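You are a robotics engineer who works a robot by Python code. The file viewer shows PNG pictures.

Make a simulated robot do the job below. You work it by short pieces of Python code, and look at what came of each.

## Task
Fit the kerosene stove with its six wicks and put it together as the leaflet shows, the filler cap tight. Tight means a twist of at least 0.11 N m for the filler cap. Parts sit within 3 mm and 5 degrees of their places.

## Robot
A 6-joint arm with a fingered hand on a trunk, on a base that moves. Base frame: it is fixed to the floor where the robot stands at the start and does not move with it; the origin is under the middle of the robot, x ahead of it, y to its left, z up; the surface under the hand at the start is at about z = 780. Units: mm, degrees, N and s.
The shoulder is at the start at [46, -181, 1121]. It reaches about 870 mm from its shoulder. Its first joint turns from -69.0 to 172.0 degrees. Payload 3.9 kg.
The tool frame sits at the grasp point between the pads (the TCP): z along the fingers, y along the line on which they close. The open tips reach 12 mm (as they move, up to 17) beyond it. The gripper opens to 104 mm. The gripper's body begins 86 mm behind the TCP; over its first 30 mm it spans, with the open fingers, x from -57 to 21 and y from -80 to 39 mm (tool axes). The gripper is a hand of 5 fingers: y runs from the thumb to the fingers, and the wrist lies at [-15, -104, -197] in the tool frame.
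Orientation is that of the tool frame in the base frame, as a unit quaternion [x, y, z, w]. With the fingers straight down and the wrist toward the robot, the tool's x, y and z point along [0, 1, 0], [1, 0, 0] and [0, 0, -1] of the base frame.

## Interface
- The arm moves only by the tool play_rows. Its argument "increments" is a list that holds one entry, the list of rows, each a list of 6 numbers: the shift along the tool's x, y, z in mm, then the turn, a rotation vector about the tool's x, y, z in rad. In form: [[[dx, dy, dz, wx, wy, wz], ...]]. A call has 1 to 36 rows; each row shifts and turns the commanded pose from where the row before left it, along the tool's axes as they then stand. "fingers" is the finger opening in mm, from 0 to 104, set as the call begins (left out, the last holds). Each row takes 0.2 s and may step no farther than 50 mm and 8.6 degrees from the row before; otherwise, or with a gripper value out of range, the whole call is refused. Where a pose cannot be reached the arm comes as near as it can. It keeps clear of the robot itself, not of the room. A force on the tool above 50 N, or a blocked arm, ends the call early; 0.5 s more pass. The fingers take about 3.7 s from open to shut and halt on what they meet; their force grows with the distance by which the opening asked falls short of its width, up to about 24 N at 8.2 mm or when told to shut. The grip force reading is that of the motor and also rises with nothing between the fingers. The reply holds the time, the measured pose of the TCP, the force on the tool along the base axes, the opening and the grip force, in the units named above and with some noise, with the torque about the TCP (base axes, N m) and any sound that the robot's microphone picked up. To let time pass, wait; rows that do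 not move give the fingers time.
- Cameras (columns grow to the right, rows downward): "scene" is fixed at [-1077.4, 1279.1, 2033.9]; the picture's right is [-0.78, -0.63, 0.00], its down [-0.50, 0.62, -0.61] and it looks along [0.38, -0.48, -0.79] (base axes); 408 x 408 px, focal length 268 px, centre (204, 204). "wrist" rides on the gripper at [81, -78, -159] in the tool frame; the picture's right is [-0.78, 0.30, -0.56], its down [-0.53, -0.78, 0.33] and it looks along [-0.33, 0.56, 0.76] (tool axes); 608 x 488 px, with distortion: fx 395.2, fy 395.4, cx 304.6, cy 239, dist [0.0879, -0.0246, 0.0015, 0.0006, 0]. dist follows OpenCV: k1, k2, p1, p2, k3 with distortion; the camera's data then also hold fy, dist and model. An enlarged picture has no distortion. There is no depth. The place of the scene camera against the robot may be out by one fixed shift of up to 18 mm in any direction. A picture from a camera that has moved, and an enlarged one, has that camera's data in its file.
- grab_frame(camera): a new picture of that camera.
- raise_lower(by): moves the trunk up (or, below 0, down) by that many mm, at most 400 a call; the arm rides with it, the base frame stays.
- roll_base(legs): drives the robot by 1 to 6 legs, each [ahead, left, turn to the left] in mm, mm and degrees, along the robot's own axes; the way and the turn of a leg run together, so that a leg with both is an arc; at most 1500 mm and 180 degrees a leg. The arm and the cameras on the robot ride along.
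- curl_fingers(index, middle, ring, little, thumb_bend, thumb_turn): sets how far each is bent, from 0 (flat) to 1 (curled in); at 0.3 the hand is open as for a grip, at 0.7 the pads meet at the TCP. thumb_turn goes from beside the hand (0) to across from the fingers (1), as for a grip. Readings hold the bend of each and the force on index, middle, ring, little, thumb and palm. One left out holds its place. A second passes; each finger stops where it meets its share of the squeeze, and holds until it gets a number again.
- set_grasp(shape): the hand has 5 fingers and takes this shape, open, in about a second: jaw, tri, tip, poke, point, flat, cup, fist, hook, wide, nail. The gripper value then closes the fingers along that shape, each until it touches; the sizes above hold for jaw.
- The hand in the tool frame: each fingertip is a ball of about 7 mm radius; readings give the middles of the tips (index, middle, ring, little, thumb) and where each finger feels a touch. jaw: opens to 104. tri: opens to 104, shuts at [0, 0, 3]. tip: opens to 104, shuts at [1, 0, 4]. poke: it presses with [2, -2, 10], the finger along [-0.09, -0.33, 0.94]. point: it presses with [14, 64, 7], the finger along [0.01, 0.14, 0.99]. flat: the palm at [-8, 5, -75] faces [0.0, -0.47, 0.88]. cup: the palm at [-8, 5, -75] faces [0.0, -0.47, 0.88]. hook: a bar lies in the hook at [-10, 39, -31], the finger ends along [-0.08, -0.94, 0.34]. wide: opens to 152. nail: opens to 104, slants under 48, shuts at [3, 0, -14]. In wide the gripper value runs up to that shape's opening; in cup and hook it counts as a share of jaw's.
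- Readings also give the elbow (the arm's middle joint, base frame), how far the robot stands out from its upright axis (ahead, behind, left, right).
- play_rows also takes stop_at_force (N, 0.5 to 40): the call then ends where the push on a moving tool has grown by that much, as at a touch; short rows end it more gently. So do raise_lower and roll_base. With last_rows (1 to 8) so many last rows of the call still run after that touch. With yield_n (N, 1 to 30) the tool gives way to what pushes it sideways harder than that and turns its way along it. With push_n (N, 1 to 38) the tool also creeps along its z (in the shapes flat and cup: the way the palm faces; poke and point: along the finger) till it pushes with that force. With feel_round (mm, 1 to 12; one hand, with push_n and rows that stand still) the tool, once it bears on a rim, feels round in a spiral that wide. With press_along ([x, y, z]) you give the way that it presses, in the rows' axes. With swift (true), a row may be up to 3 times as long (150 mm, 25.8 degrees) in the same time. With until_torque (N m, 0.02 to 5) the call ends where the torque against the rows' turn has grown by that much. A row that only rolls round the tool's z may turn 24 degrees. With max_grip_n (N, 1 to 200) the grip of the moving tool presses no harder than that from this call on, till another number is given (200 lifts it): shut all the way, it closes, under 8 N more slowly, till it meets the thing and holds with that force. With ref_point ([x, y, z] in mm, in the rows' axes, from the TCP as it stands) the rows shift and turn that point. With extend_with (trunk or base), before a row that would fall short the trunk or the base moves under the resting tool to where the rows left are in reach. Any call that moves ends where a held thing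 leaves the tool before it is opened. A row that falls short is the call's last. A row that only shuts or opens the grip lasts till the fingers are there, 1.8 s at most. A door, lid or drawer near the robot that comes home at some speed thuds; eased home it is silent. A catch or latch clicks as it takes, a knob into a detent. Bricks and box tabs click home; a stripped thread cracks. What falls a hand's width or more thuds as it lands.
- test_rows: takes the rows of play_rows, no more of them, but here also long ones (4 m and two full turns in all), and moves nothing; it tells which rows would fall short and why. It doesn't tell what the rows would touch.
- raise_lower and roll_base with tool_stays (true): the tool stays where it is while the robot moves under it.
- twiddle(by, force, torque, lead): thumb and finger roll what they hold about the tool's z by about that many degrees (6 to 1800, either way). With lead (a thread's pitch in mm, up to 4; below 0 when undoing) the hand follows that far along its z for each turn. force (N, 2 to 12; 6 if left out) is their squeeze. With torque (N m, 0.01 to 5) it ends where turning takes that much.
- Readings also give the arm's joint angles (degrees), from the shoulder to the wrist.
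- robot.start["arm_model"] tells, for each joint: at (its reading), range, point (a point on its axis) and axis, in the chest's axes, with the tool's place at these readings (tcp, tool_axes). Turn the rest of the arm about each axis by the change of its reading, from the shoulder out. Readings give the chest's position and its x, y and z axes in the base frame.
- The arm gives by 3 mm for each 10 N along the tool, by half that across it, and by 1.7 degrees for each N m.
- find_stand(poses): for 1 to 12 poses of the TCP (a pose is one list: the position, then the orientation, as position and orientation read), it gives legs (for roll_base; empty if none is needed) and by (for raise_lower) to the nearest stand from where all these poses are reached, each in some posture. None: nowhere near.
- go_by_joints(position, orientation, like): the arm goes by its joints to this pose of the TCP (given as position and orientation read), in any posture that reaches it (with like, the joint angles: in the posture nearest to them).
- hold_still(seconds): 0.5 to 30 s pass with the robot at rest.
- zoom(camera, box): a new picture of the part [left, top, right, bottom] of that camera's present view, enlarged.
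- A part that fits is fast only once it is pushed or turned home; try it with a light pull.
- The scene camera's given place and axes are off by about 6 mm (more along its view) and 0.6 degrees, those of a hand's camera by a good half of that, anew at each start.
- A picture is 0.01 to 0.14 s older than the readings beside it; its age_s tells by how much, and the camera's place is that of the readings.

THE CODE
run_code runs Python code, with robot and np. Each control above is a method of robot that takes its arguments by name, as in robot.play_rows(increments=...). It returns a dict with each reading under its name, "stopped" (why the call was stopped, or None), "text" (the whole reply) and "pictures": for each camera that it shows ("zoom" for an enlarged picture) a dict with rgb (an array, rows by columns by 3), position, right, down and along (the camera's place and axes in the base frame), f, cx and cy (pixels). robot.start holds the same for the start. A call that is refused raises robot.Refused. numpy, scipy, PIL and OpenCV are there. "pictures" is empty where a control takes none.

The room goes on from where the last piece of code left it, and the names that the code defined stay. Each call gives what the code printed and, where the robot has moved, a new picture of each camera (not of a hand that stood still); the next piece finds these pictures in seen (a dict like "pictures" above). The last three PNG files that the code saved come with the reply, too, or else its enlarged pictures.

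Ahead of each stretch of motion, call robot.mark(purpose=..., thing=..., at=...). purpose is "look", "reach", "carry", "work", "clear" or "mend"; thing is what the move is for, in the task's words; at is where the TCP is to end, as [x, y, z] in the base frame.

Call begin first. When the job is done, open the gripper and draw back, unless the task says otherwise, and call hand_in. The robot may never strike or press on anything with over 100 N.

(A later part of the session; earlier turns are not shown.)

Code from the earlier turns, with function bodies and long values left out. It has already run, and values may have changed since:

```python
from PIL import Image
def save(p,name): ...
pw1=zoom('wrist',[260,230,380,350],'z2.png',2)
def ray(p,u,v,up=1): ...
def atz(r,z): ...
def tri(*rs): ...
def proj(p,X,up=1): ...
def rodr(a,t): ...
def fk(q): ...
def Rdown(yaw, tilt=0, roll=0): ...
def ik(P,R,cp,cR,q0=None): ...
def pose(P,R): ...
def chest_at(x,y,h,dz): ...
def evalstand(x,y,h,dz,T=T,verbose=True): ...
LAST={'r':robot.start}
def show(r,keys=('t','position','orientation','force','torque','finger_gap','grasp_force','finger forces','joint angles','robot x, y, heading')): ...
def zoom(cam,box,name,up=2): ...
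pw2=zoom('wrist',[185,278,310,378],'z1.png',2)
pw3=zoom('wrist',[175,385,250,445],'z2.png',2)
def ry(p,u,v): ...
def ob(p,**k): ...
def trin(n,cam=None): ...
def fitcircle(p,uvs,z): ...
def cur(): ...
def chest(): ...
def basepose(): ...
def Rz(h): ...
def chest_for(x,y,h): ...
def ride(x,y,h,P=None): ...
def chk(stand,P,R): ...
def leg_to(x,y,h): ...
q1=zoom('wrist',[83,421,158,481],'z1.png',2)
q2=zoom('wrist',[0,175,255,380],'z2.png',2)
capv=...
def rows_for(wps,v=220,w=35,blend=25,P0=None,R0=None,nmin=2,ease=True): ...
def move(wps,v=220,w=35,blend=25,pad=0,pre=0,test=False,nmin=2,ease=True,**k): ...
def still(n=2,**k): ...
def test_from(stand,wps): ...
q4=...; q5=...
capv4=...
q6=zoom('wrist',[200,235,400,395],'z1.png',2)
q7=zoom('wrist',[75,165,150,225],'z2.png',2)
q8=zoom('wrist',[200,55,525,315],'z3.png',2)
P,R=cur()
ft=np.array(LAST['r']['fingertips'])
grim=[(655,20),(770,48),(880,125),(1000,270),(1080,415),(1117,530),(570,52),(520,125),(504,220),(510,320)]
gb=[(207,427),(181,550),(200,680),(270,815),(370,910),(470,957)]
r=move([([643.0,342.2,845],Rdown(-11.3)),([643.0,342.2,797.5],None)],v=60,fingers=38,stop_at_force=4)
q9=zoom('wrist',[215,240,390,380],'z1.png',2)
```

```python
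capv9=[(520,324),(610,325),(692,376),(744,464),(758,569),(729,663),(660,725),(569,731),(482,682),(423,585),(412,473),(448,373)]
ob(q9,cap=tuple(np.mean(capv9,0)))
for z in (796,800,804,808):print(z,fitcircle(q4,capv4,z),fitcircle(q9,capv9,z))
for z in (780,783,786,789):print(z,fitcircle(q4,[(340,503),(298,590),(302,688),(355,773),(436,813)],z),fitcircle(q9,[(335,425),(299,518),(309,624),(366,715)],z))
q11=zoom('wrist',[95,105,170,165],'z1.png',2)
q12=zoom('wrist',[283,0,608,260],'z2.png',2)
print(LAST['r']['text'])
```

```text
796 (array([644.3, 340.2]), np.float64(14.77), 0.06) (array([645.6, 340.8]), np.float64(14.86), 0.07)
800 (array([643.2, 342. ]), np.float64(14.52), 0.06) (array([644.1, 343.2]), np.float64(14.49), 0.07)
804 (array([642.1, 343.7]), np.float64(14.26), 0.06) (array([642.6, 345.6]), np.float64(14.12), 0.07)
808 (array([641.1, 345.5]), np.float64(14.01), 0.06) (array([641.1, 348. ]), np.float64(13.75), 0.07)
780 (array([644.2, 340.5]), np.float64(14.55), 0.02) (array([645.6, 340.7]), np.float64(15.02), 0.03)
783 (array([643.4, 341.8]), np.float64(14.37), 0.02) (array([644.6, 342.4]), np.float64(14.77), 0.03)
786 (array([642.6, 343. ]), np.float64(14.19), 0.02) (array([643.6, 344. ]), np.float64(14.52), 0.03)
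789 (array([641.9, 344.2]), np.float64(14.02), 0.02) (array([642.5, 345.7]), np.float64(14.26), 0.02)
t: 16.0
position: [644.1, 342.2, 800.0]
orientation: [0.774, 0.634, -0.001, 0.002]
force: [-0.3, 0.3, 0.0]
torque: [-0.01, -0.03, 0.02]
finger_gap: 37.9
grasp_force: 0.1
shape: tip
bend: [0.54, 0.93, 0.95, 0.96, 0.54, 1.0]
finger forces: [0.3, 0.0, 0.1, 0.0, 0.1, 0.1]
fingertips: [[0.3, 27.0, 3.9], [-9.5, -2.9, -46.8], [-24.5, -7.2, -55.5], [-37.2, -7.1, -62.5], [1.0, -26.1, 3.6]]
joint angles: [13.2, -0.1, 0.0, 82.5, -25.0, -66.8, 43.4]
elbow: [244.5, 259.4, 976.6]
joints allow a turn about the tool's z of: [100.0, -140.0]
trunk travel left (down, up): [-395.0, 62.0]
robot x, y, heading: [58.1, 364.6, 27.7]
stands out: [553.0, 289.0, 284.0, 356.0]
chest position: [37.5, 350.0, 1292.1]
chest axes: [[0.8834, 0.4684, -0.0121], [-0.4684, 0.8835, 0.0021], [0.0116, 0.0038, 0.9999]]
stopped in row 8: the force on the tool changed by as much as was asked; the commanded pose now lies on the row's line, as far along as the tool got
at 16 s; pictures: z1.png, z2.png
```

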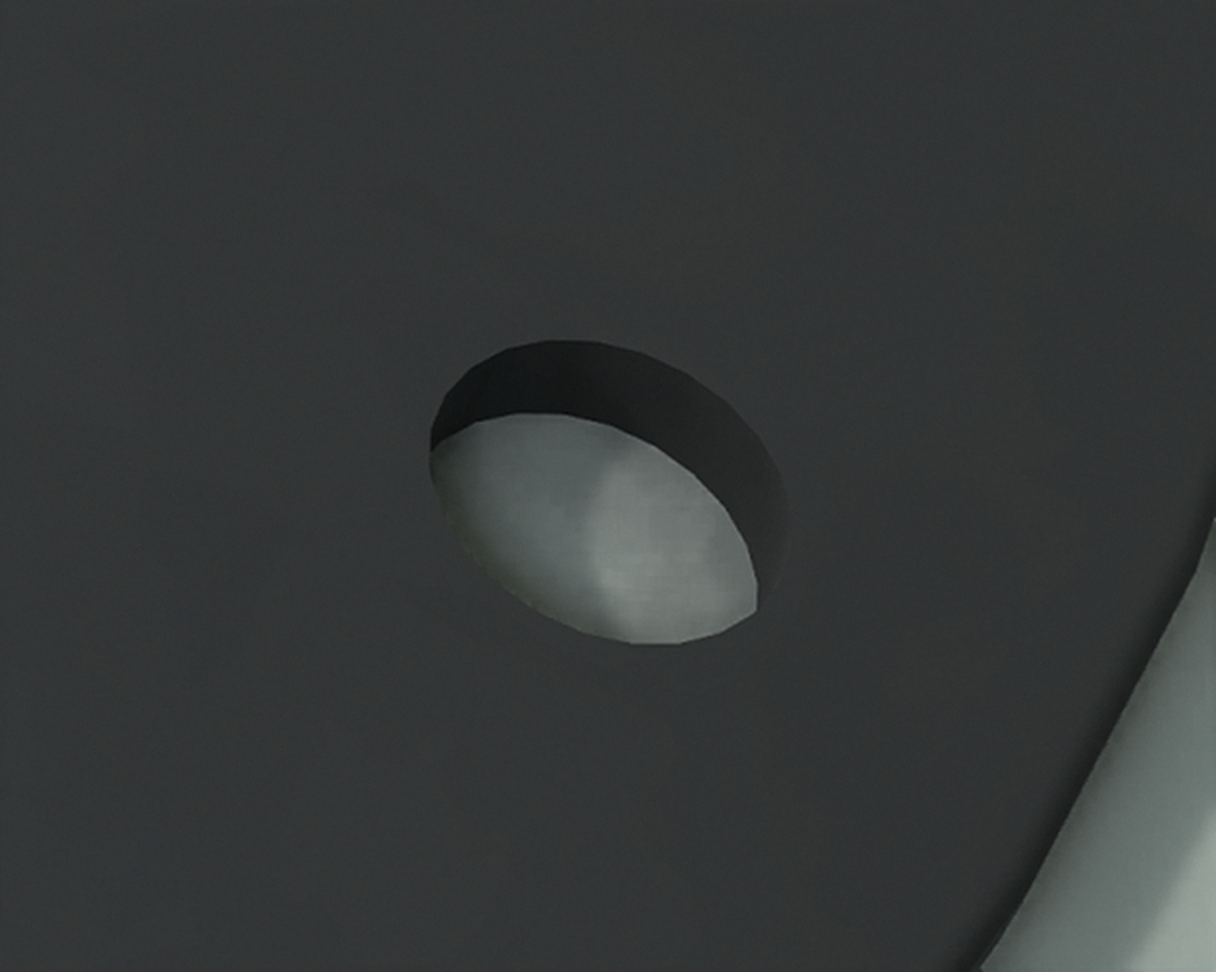

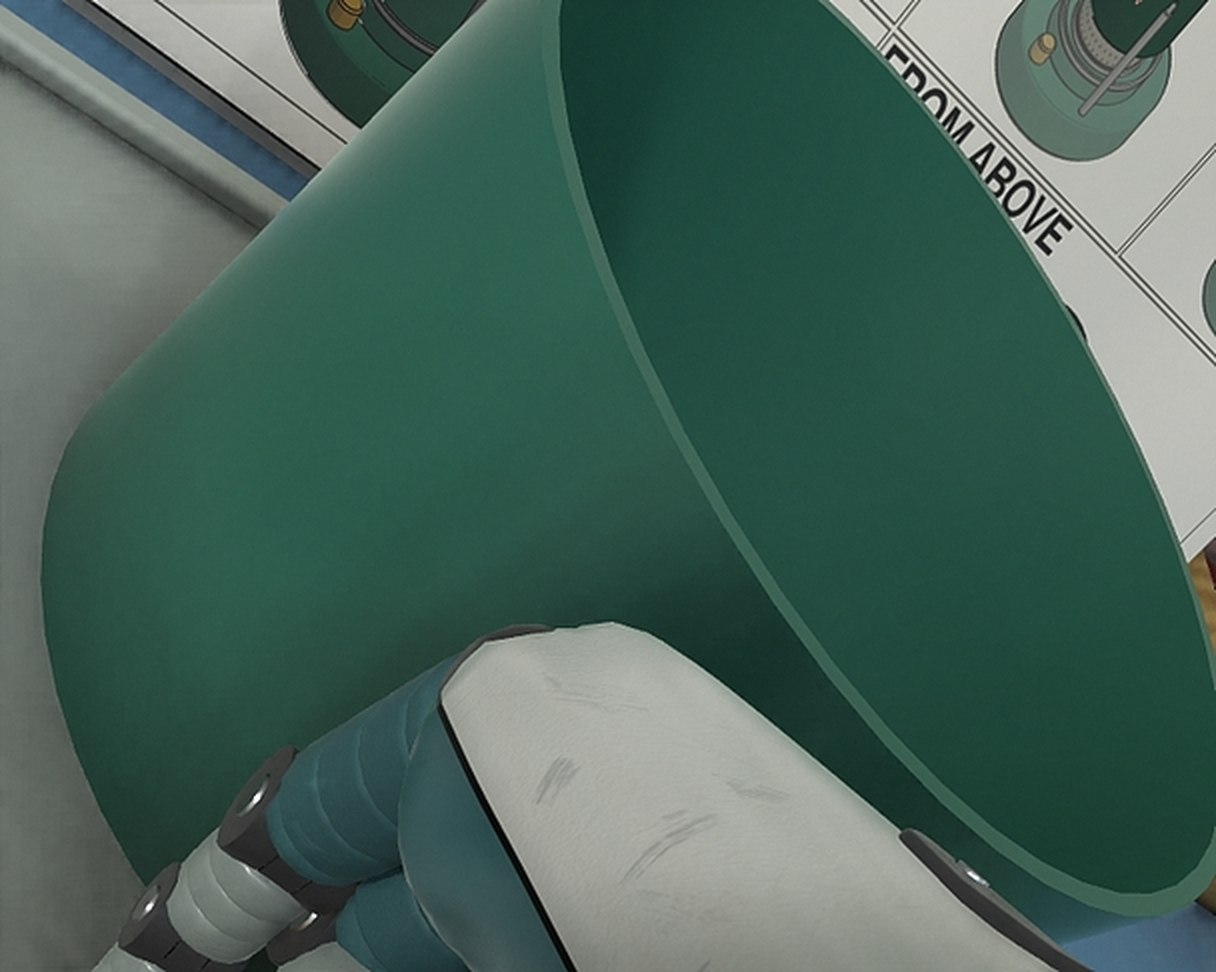

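```python
ob(q11,h2=(610,492))
print(tri(ry(q11,610,492),ry(q7,606,485)))
r=move([([644.1,342.7,798.7],None)],pad=3,fingers=0,max_grip_n=10)
print(r['fingertips'])
q13=zoom('wrist',[215,240,390,380],'z1.png',2)
if 22<r['finger_gap']<31:
    robot.mark(purpose='carry',thing='filler cap',at=[586,-238,848])
    P,R=cur()
    r=move([(P+[0,0,130],None)],v=130)
    q14=zoom('wrist',[215,240,390,380],'z2.png',2)
    q15=zoom('scene',[85,85,125,125],'z3.png',2.5)
```

```text
(array([702.2, 439.1, 791.8]), [0.334781027992028, 0.33478102799195497])
stopped: None | t=18.1 position=[643.7, 342.7, 800.1] orientation=[0.774, 0.633, -0.001, 0.003] force=[1.4, -1.2, 2.8] torque=[0.01, -0.06, -0.02] finger_gap=22.1 grasp_force=10.0 finger forces=[12.2, 0.0, 0.0, 0.0, 9.6, 0.1] joint angles=[13.2, -0.3, 0.0, 82.5, -25.2, -66.7, 43.5] robot x, y, heading=[58.1, 364.6, 27.7]
   extra: {'mean force': [0.33, -0.79, 2.25], 'touch': [[1.4, 14.3, 6.1], None, None, None, [0.8, -15.1, 3.5]], "joints allow a turn about the tool's z of": [100.0, -140.0]}
[[0.3, 17.0, 4.7], [-8.8, -2.8, -57.5], [-25.0, -6.0, -64.1], [-37.2, -5.7, -69.8], [0.5, -20.1, 3.0]]
stopped: None | t=19.9 position=[642.8, 343.1, 927.7] orientation=[0.772, 0.636, 0.001, 0.001] force=[0.2, 0.1, -0.1] torque=[-0.01, -0.02, -0.02] finger_gap=22.1 grasp_force=9.8 finger forces=[9.8, 0.0, 0.0, 0.1, 9.7, 0.2] joint angles=[18.9, -0.4, 0.0, 100.3, -22.8, -88.1, 33.4] robot x, y, heading=[58.1, 364.6, 27.7]
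   extra: {'touch': [[0.3, 13.7, 4.4], None, None, None, [-0.6, -15.6, 3.1]], "joints allow a turn about the tool's z of": [70.0, -130.0]}
at 20 s; pictures: scene, wrist, z1.png, z2.png, z3.png
```

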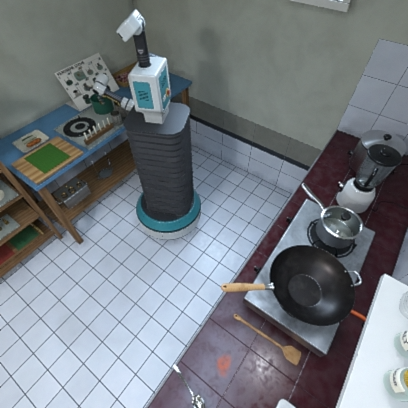

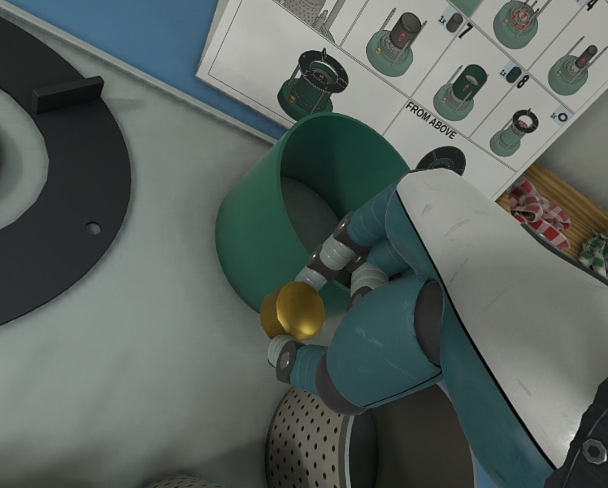

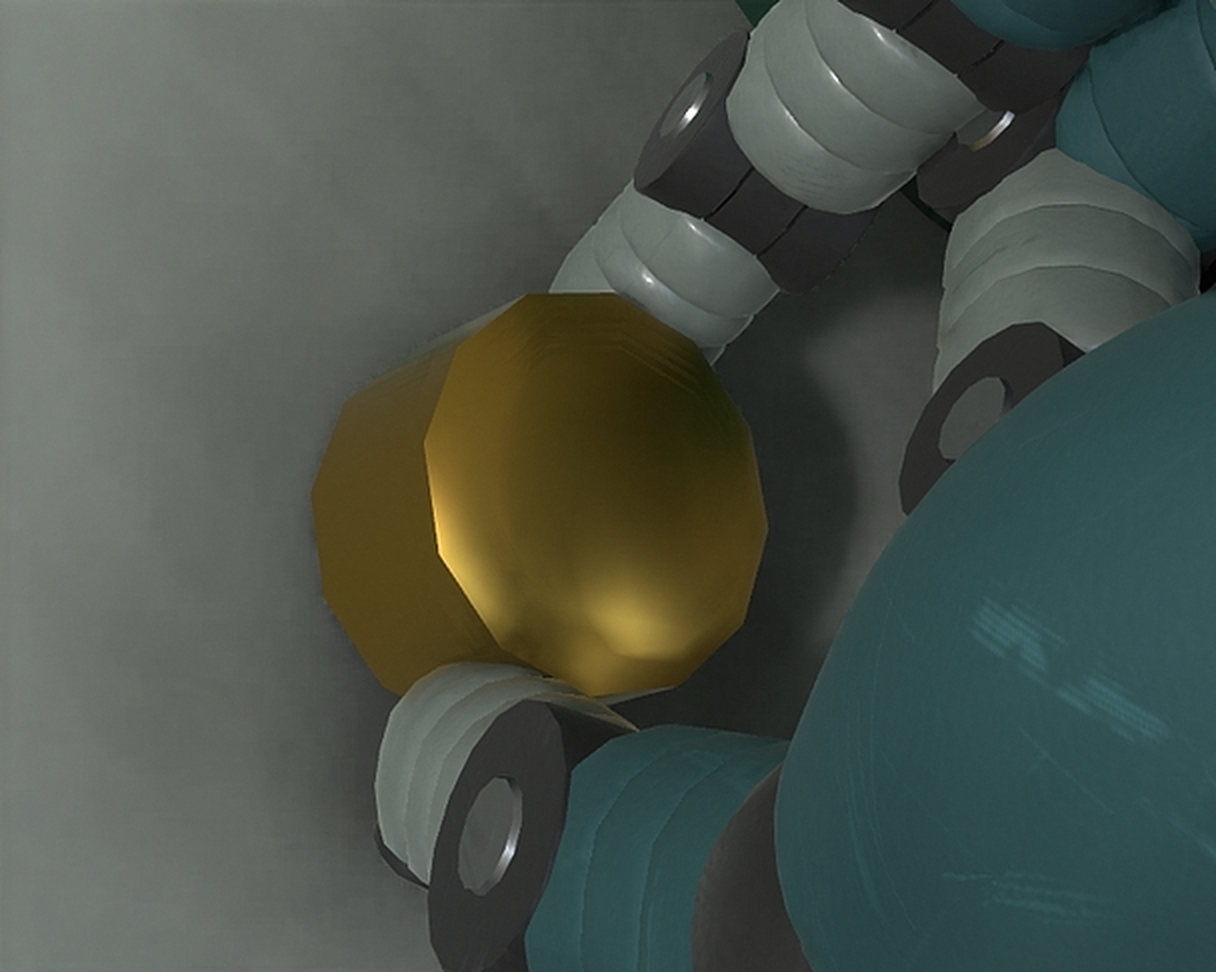

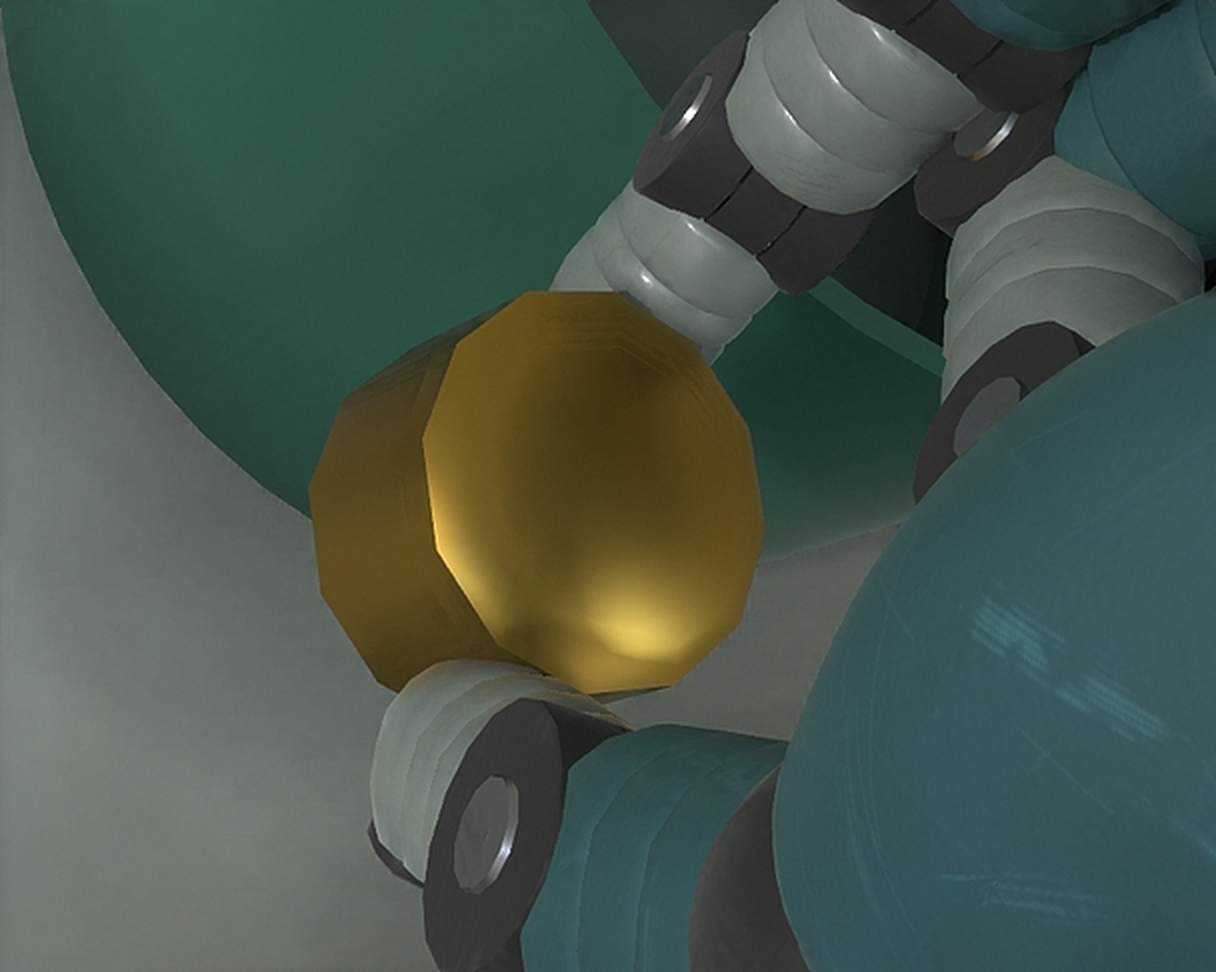

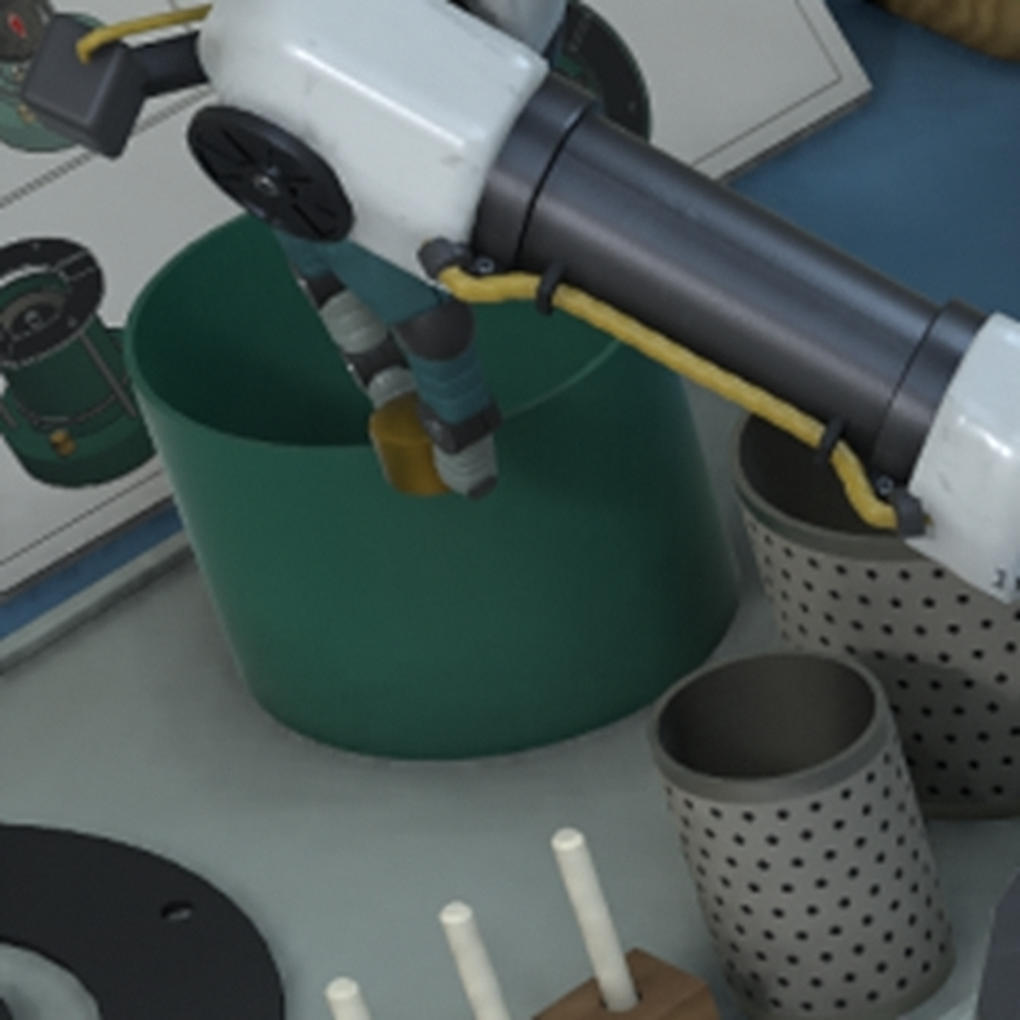

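```python
from PIL import ImageDraw
COFF=np.array([2.2,-2.2,-4.3])
def adj(p):
    if p.get('cam')!='wrist':return p
    q=dict(p);q['position']=np.array(p['position'])+p['R']@COFF;return q
def ry(p,u,v): return ray(adj(p),u,v,p['up'])
def pj(p,X): return proj(adj(p),X,p['up'])
def circ_r(p,uvs,r,z0):
    r0=fitcircle_raw(p,uvs,z0)[1];cz=adj(p)['position'][2]
    z=cz-(cz-z0)*r/r0;c,_=fitcircle_raw(p,uvs,z);return np.r_[c,z]
def fitcircle_raw(p,uvs,z):
    X=np.array([atz(ry(p,*uv),z)[:2] for uv in uvs])
    A=np.c_[2*X,np.ones(len(X))];s=np.linalg.lstsq(A,(X**2).sum(1),rcond=None)[0]
    return s[:2],np.sqrt(s[2]+s[0]**2+s[1]**2)
def intool(p,X): return p['R'].T@(np.array(X)-p['tcp'])
capv14=[(527,291),(617,292),(699,344),(750,431),(765,534),(737,626),(673,686),(495,642),(436,547),(423,440),(456,342)]
C=circ_r(q14,capv14,14.5,930);print(C,intool(q14,C))
def circle3(c,r,n=48): 
    t=np.linspace(0,2*np.pi,n+1);return np.array(c)+np.c_[r*np.cos(t),r*np.sin(t),0*t]
def overlay(p,curves,name,pts=(),shift=(0,0)):
    im=Image.fromarray(p['rgb']);im=im.resize((int(im.width*p['up']),int(im.height*p['up'])),Image.LANCZOS);d=ImageDraw.Draw(im)
    for c in curves:d.line([tuple(x+shift) for x in pj(p,c)],fill=(255,0,0),width=1)
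    for X,r in pts:
        u=pj(p,X)[0]+shift;s=r*p['f']*p['up']/((X-p['position'])@p['along']);d.ellipse([u[0]-s,u[1]-s,u[0]+s,u[1]+s],outline=(255,255,0))
    im.save(name)
P,R=cur();ft=P+np.array(LAST['r']['fingertips'])@R.T
q16=zoom('scene',[92,93,110,111],'z1.png',2.5)
overlay(q16,[circle3(C,14.3),circle3(C-[0,0,15.7],14.3)],'z2.png',[(ft[0],7),(ft[4],8)])
for s in [(90,130,-8),(70,100,-5),(90,200,-15)]:
    print(ride(*s))
    test_from(s,[([560,-238,950],Rdown(-60)),([586,-238,900],Rdown(-80)),([586,-238,840],Rdown(-80)),([586,-238,840],Rdown(-100))])
    chk(s,[586,-238,900],Rdown(-80));chk(s,[586,-238,840],Rdown(-80));chk(s,[586,-238,840],Rdown(-100))
```

```text
[641.4 345.6 930.5] [ 2.2 -1.9 -2.8]
[ 552.3 -228.7  927.7]
(90, 130, -8) every row is in reach
(90, 130, -8) [ 586 -238  900] q [ 30.1  -4.   74.1 -38.8 -91.2  68.6] err 0.0 elbow [ 267.6  -55.5 1019.8]
(90, 130, -8) [ 586 -238  840] q [ 28.1  -3.6  65.7 -38.8 -83.   74.9] err 0.0 elbow [ 258.   -56.4 1013.4]
(90, 130, -8) [ 586 -238  840] q [ 35.4  -4.2  53.5 -40.4 -91.6  94.8] err 0.0 elbow [ 291.8  -57.4 1038.5]
[ 550.4 -234.   927.7]
(70, 100, -5) every row is in reach
(70, 100, -5) [ 586 -238  900] q [ 31.2  -4.6  72.2 -40.  -92.4  71.7] err 0.0 elbow [ 262.3  -72.8 1023.6]
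(70, 100, -5) [ 586 -238  840] q [ 29.3  -4.2  63.7 -39.9 -84.3  78.1] err 0.0 elbow [ 253.4  -74.5 1017.3]
(70, 100, -5) [ 586 -238  840] q [ 36.9  -4.6  50.9 -40.4 -92.7  98.1] err 0.0 elbow [ 288.   -75.1 1044.3]
[ 505.1 -212.3  927.7]
(90, 200, -15) every row is in reach
(90, 200, -15) [ 586 -238  900] q [ 37.3  -3.   62.2 -36.2 -83.6  65.8] err 0.0 elbow [ 274.1  -20.  1045.5]
(90, 200, -15) [ 586 -238  840] q [ 36.3  -2.7  52.4 -37.2 -74.8  72.2] err 0.0 elbow [ 269.2  -20.6 1041.3]
(90, 200, -15) [ 586 -238  840] q [ 45.1  -3.6  36.3 -40.1 -81.6  94.1] err 0.0 elbow [ 305.   -24.3 1077.7]
at 20 s; pictures: scene, wrist, z1.png, z2.png
```

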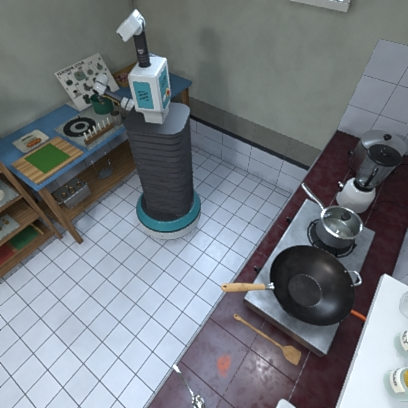

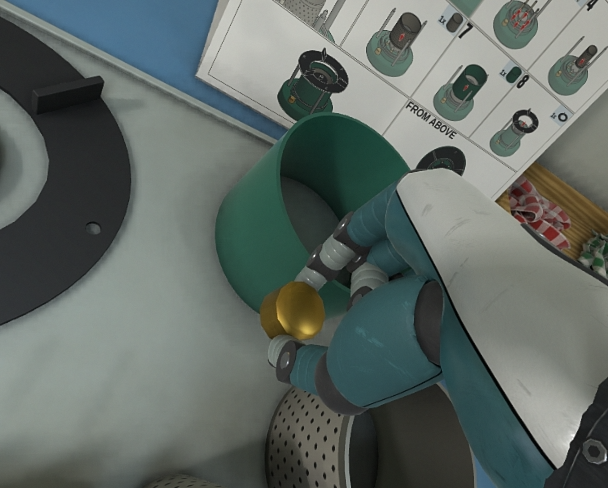

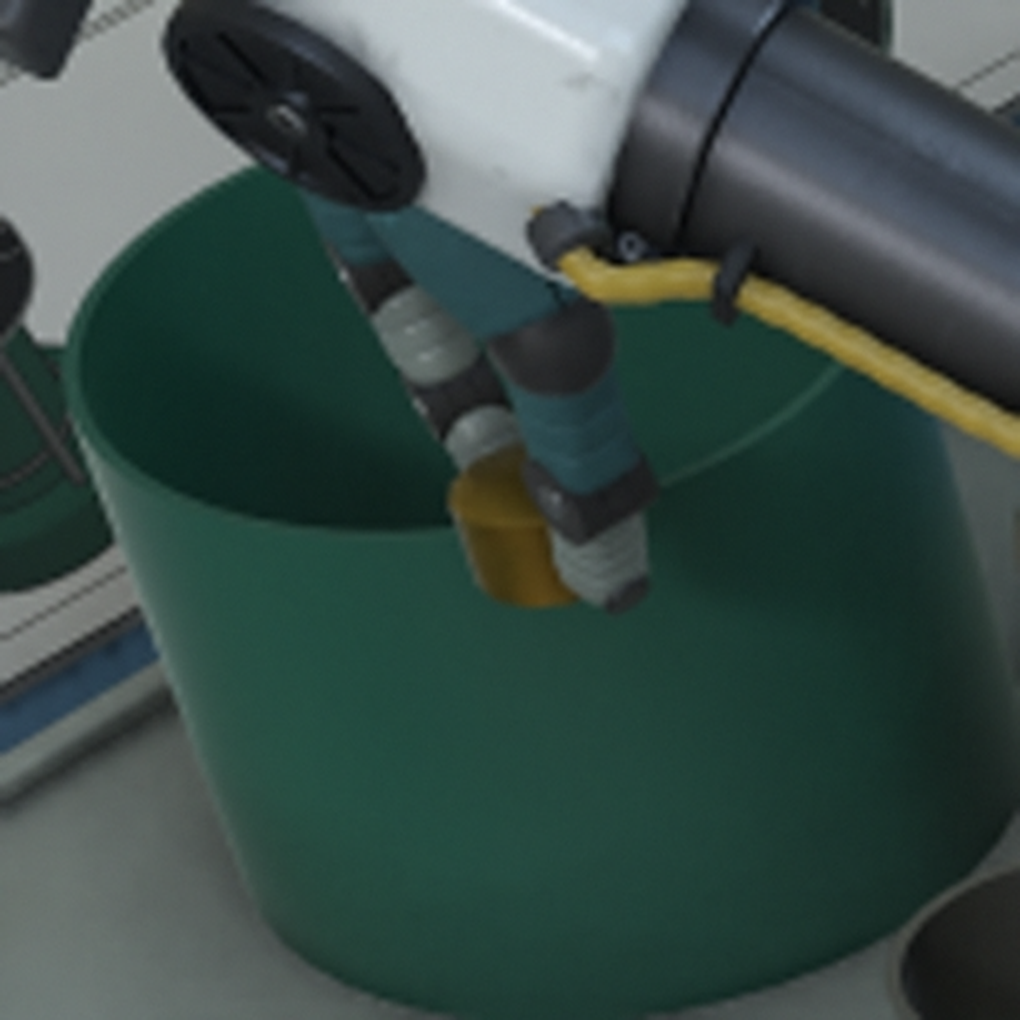

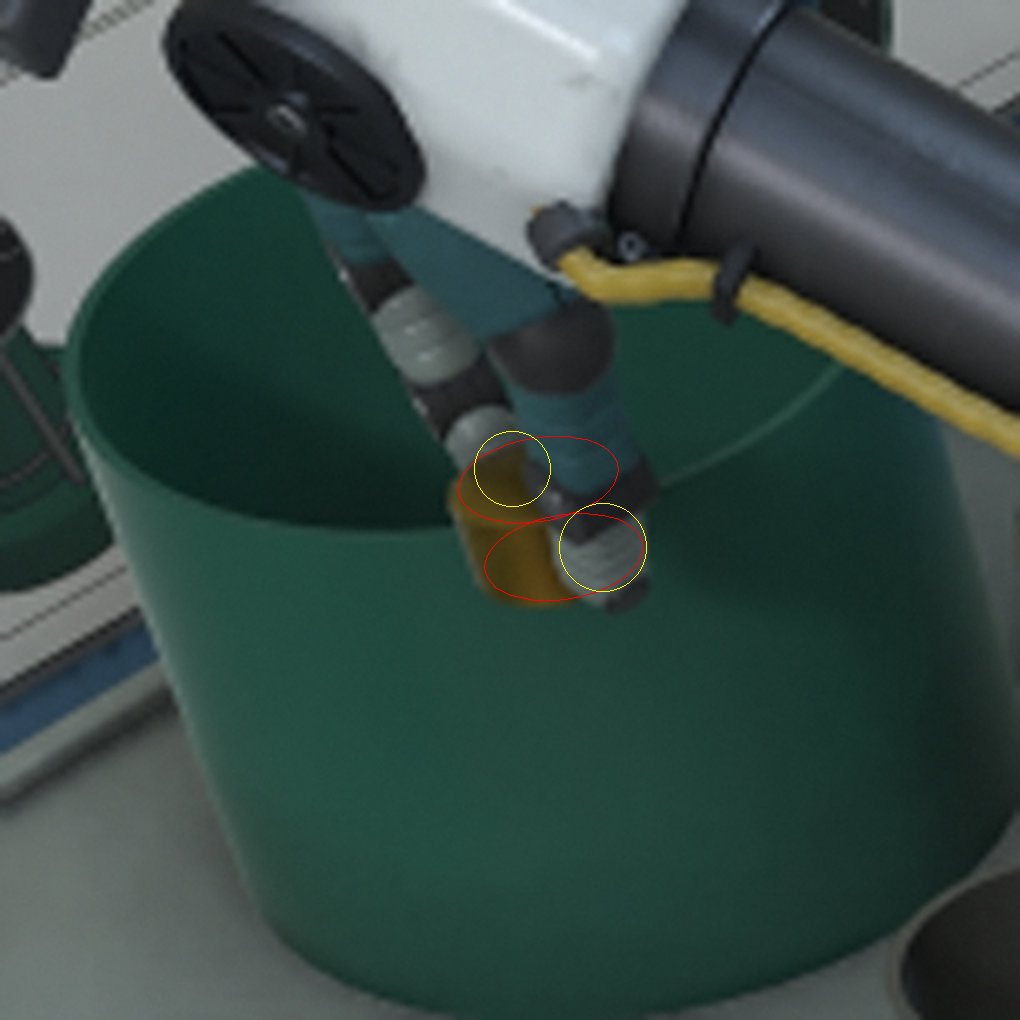

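```python
COFF=np.array([1.7,-1.7,-3.3])
s=(75,185,-12);print(ride(*s))
robot.mark(purpose='carry',thing='filler cap',at=[586,-238,852])
r=show(robot.roll_base(legs=[leg_to(*s)]))
wps=[([560,-236,925],Rdown(-80)),([582,-238,900],None)]
t=move(wps,test=True)
q17=zoom('wrist',[130,60,455,320],'z1.png',2)
```

```text
[ 511.1 -205.   927.7]
stopped: None | t=22.9 position=[511.5, -203.0, 927.6] orientation=[0.941, 0.338, 0.0, 0.001] force=[1.4, 0.0, -1.0] torque=[0.0, 0.02, 0.04] finger_gap=22.1 grasp_force=9.9 finger forces=[9.8, 0.0, 0.0, 0.0, 9.9, 0.0] joint angles=[18.9, -0.3, 0.0, 100.2, -22.7, -88.1, 33.4] robot x, y, heading=[72.4, 188.3, -11.7]
   extra: {'touch': [[0.5, 13.4, 4.3], None, None, None, [0.7, -14.9, 2.8]]}
7 every row is in reach
fingertips at the last pose, as now bent (base frame): [[584.0, -254.0, 896.0], [572.0, -237.0, 959.0], [556.0, -237.0, 965.0], [544.0, -239.0, 971.0], [578.0, -218.0, 897.0]]
at 23 s; pictures: scene, wrist, z1.png
```

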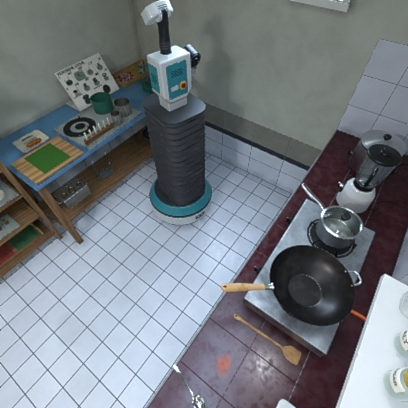

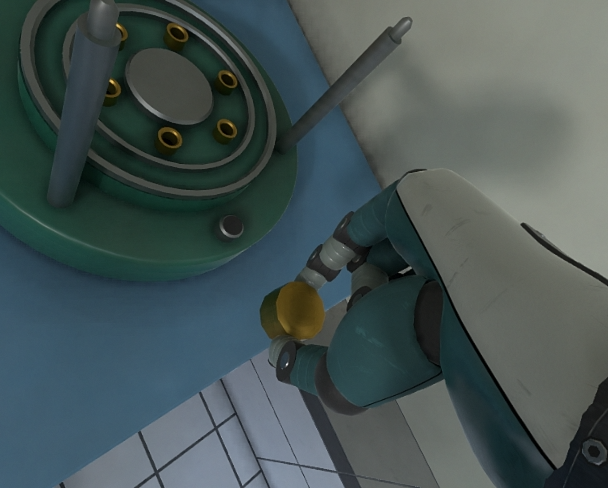

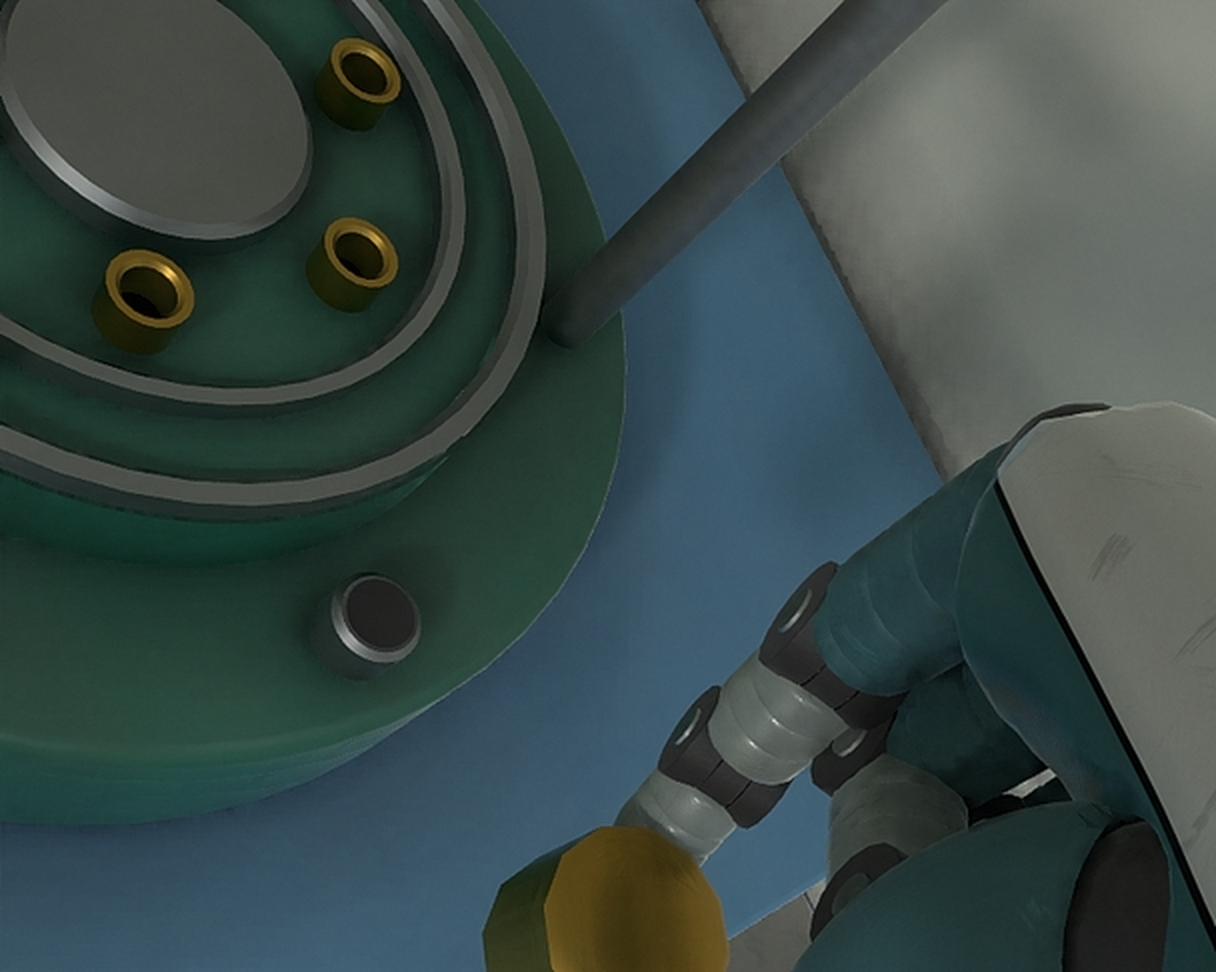

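```python
q18=zoom('wrist',[194,196,269,256],'z1.png',2)
q19=zoom('wrist',[75,10,265,162],'z2.png',2)
q20=zoom('wrist',[360,0,435,60],'z3.png',2)
ob(q17,tB=(365,70),tC=(361,254),tD=(150,289),neck=(380,614))
for n in ['tB','tC','tD','neck']: print(n,trin(n,'wrist'))
```

```text
tB (array([ 692.8, -276.6,  860.4]), [1.3008382535012115, 1.3008382535010754])
tC (array([ 651.7, -256.7,  859.6]), [1.5211693840914513, 1.521169384091412])
tD (array([ 649.6, -211.5,  858.3]), [0.5367375066776532, 1.1784684188403836, 1.61610992564667])
neck (array([ 583.4, -235.6,  847.5]), [1.3687960584101608, 1.3687960584102588])
at 23 s; pictures: z1.png, z2.png, z3.png
```

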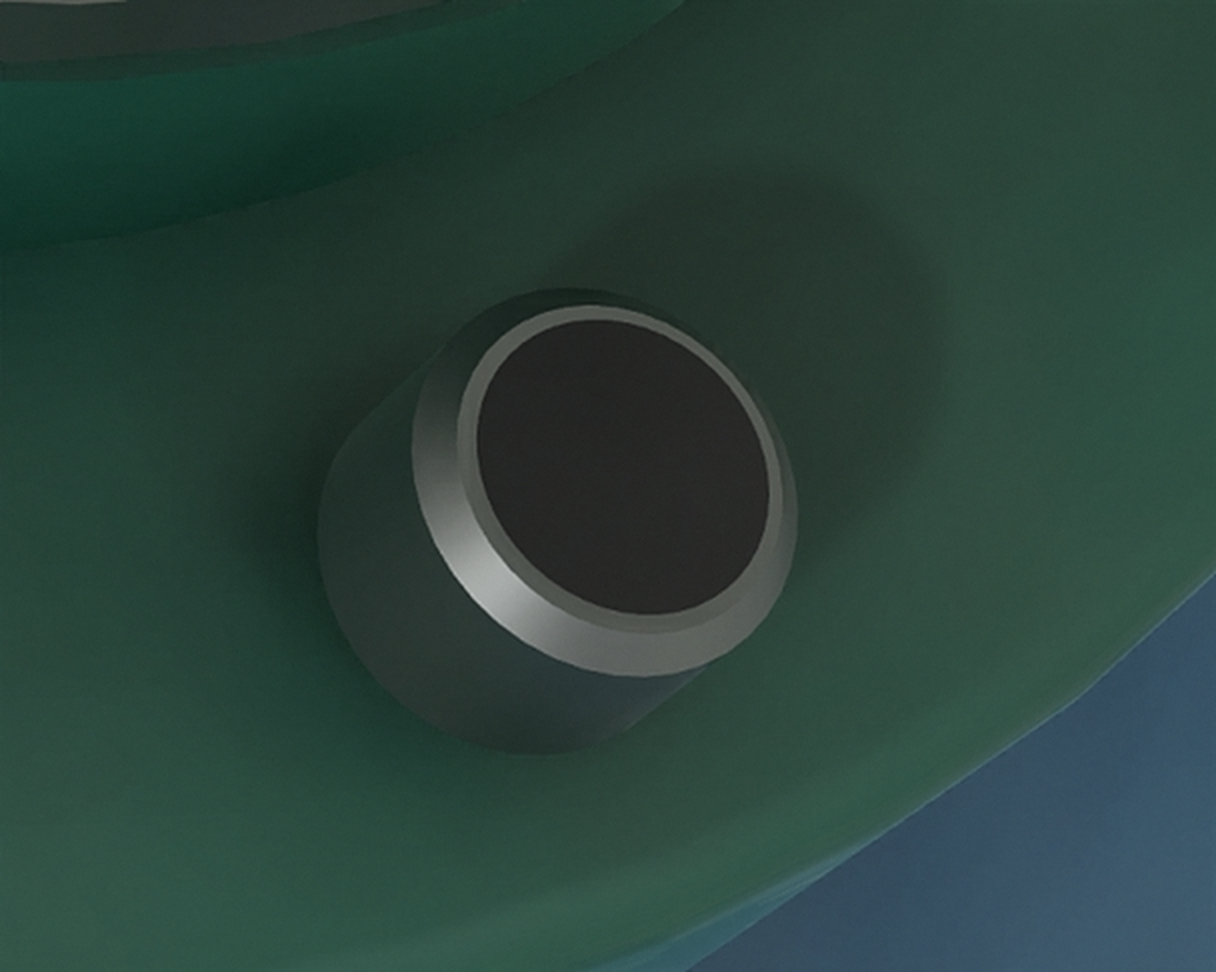

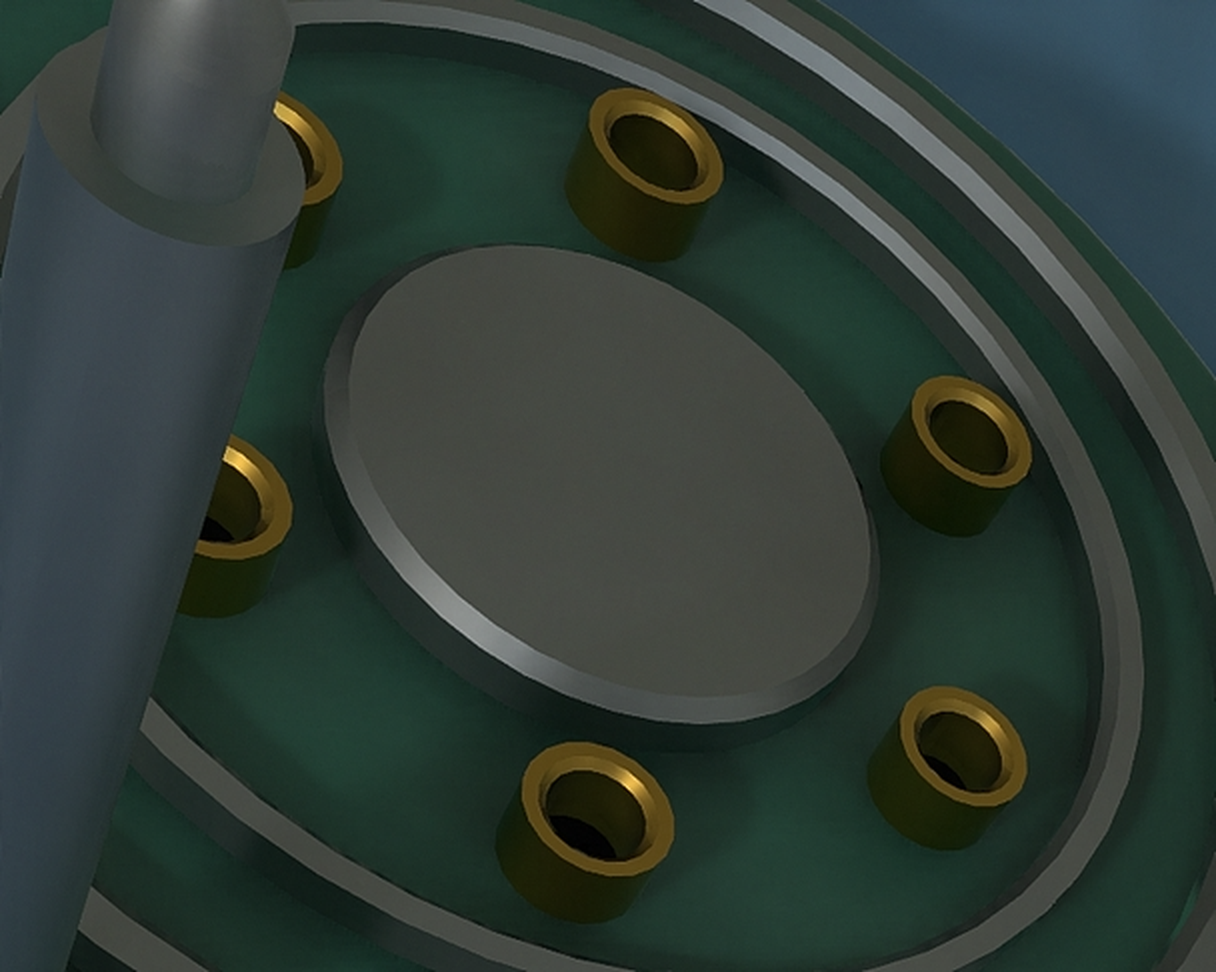

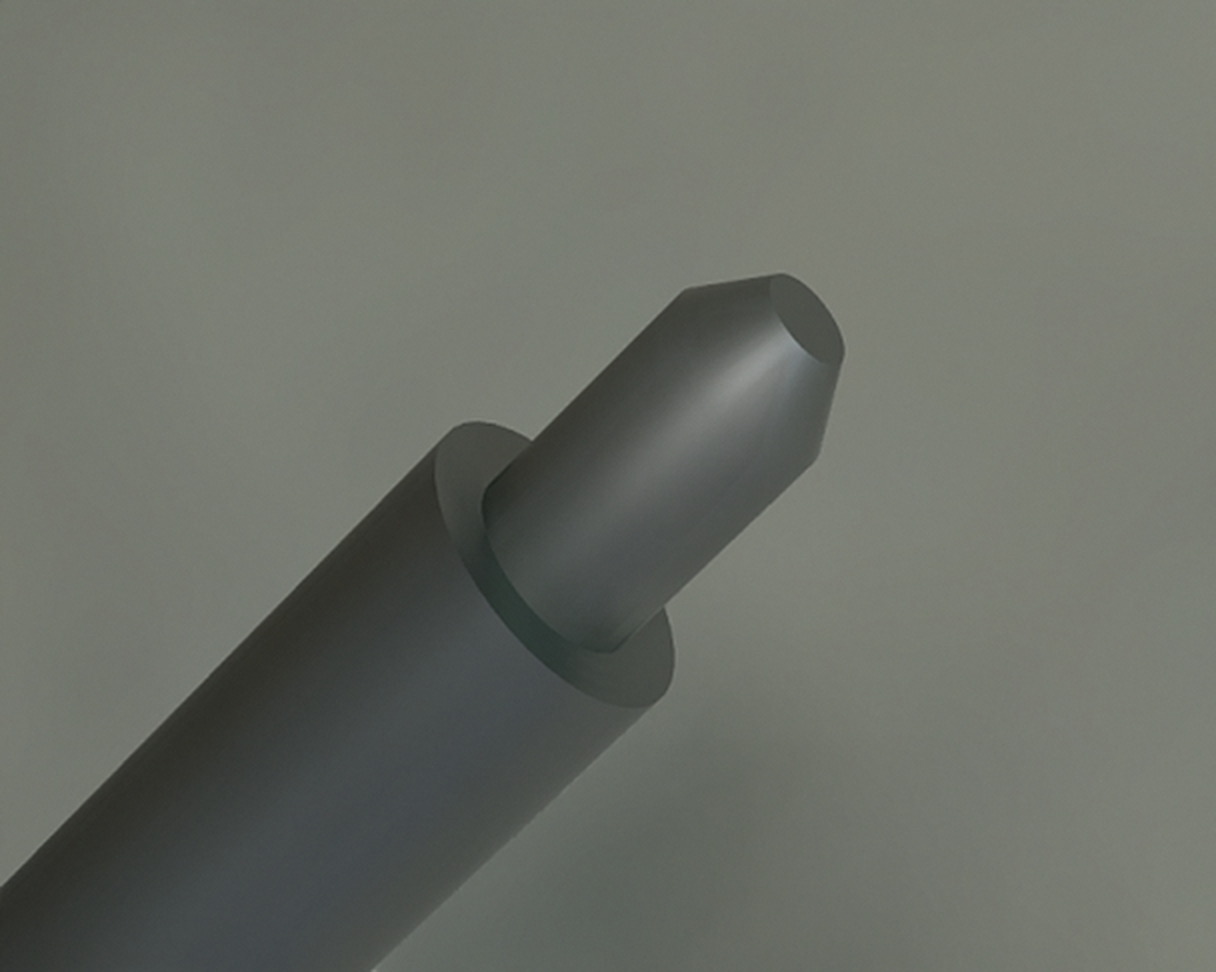

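```python
ob(q19,tA=(656,146),tB=(971.5,432),tC=(963.5,746.5),tD=(598.5,809));ob(q20,P3=(807,319));ob(q18,neck=(623,467))
tq19=[(656,146),(971.5,432),(963.5,746.5),(598.5,809)]
tpw2=[(590.5,155.5),(867,297),(920,628),(690.5,849),(384.5,716),(339,351.5)]
tpw1=[(590,235.5),(865,398.5),(428.5,829)]
for z in (858,861,864,867):print(z,fitcircle(q19,tq19,z),fitcircle(pw2,tpw2,z),fitcircle(pw1,tpw1,z))
n18=[(597,319),(770,492),(650,615),(476,440)];n3=[(650,399),(735,495),(635,614),(548,515)]
for z in (841,844,847,850):print(z,fitcircle(q18,n18,z),fitcircle(pw3,n3,z))
for z in (828,831,834):print(z,fitcircle(q18,[(318,540),(350,640),(430,725),(535,756),(610,738)],z))
r=move([([555,-234,915],Rdown(-80)),([580,-238,888],None)],v=120,w=28,pad=1)
q21=zoom('wrist',[200,265,350,385],'z1.png',2)
```

```text
858 (array([ 690.5, -233.3]), np.float64(46.46), 0.01) (array([ 691.7, -230.8]), np.float64(46.08), 0.04) (array([ 691.5, -231.9]), np.float64(46.04), 0.0)
861 (array([ 688.4, -231.5]), np.float64(45.86), 0.01) (array([ 690.5, -229.6]), np.float64(45.79), 0.04) (array([ 689.8, -230.1]), np.float64(45.59), 0.0)
864 (array([ 686.2, -229.6]), np.float64(45.26), 0.01) (array([ 689.4, -228.5]), np.float64(45.5), 0.04) (array([ 688.1, -228.4]), np.float64(45.14), 0.0)
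867 (array([ 684.1, -227.7]), np.float64(44.66), 0.01) (array([ 688.3, -227.3]), np.float64(45.21), 0.04) (array([ 686.4, -226.6]), np.float64(44.69), 0.0)
841 (array([ 583.8, -240.3]), np.float64(7.25), 0.01) (array([ 585.6, -237.6]), np.float64(7.18), 0.0)
844 (array([ 583. , -238.5]), np.float64(7.16), 0.01) (array([ 585.2, -236.4]), np.float64(7.13), 0.0)
847 (array([ 582.3, -236.6]), np.float64(7.07), 0.01) (array([ 584.8, -235.3]), np.float64(7.09), 0.0)
850 (array([ 581.6, -234.8]), np.float64(6.99), 0.01) (array([ 584.3, -234.1]), np.float64(7.04), 0.0)
828 (array([ 583.7, -240.3]), np.float64(9.45), 0.06)
831 (array([ 583. , -238.5]), np.float64(9.34), 0.06)
834 (array([ 582.4, -236.8]), np.float64(9.23), 0.06)
stopped: None | t=25.2 position=[579.7, -239.9, 888.5] orientation=[0.996, 0.088, -0.001, 0.001] force=[-0.3, 0.5, -0.4] torque=[0.03, -0.01, 0.0] finger_gap=20.9 grasp_force=10.3 finger forces=[9.2, 0.1, 0.0, 0.0, 9.2, 0.0] joint angles=[35.6, -1.3, 0.0, 63.3, -35.7, -84.3, 68.0] robot x, y, heading=[72.4, 188.4, -11.7]
   extra: {'touch': [[1.6, 13.3, 3.2], None, None, None, [1.1, -15.0, 2.8]], "joints allow a turn about the tool's z of": [50.0, -140.0]}
at 25 s; pictures: scene, wrist, z1.png
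```

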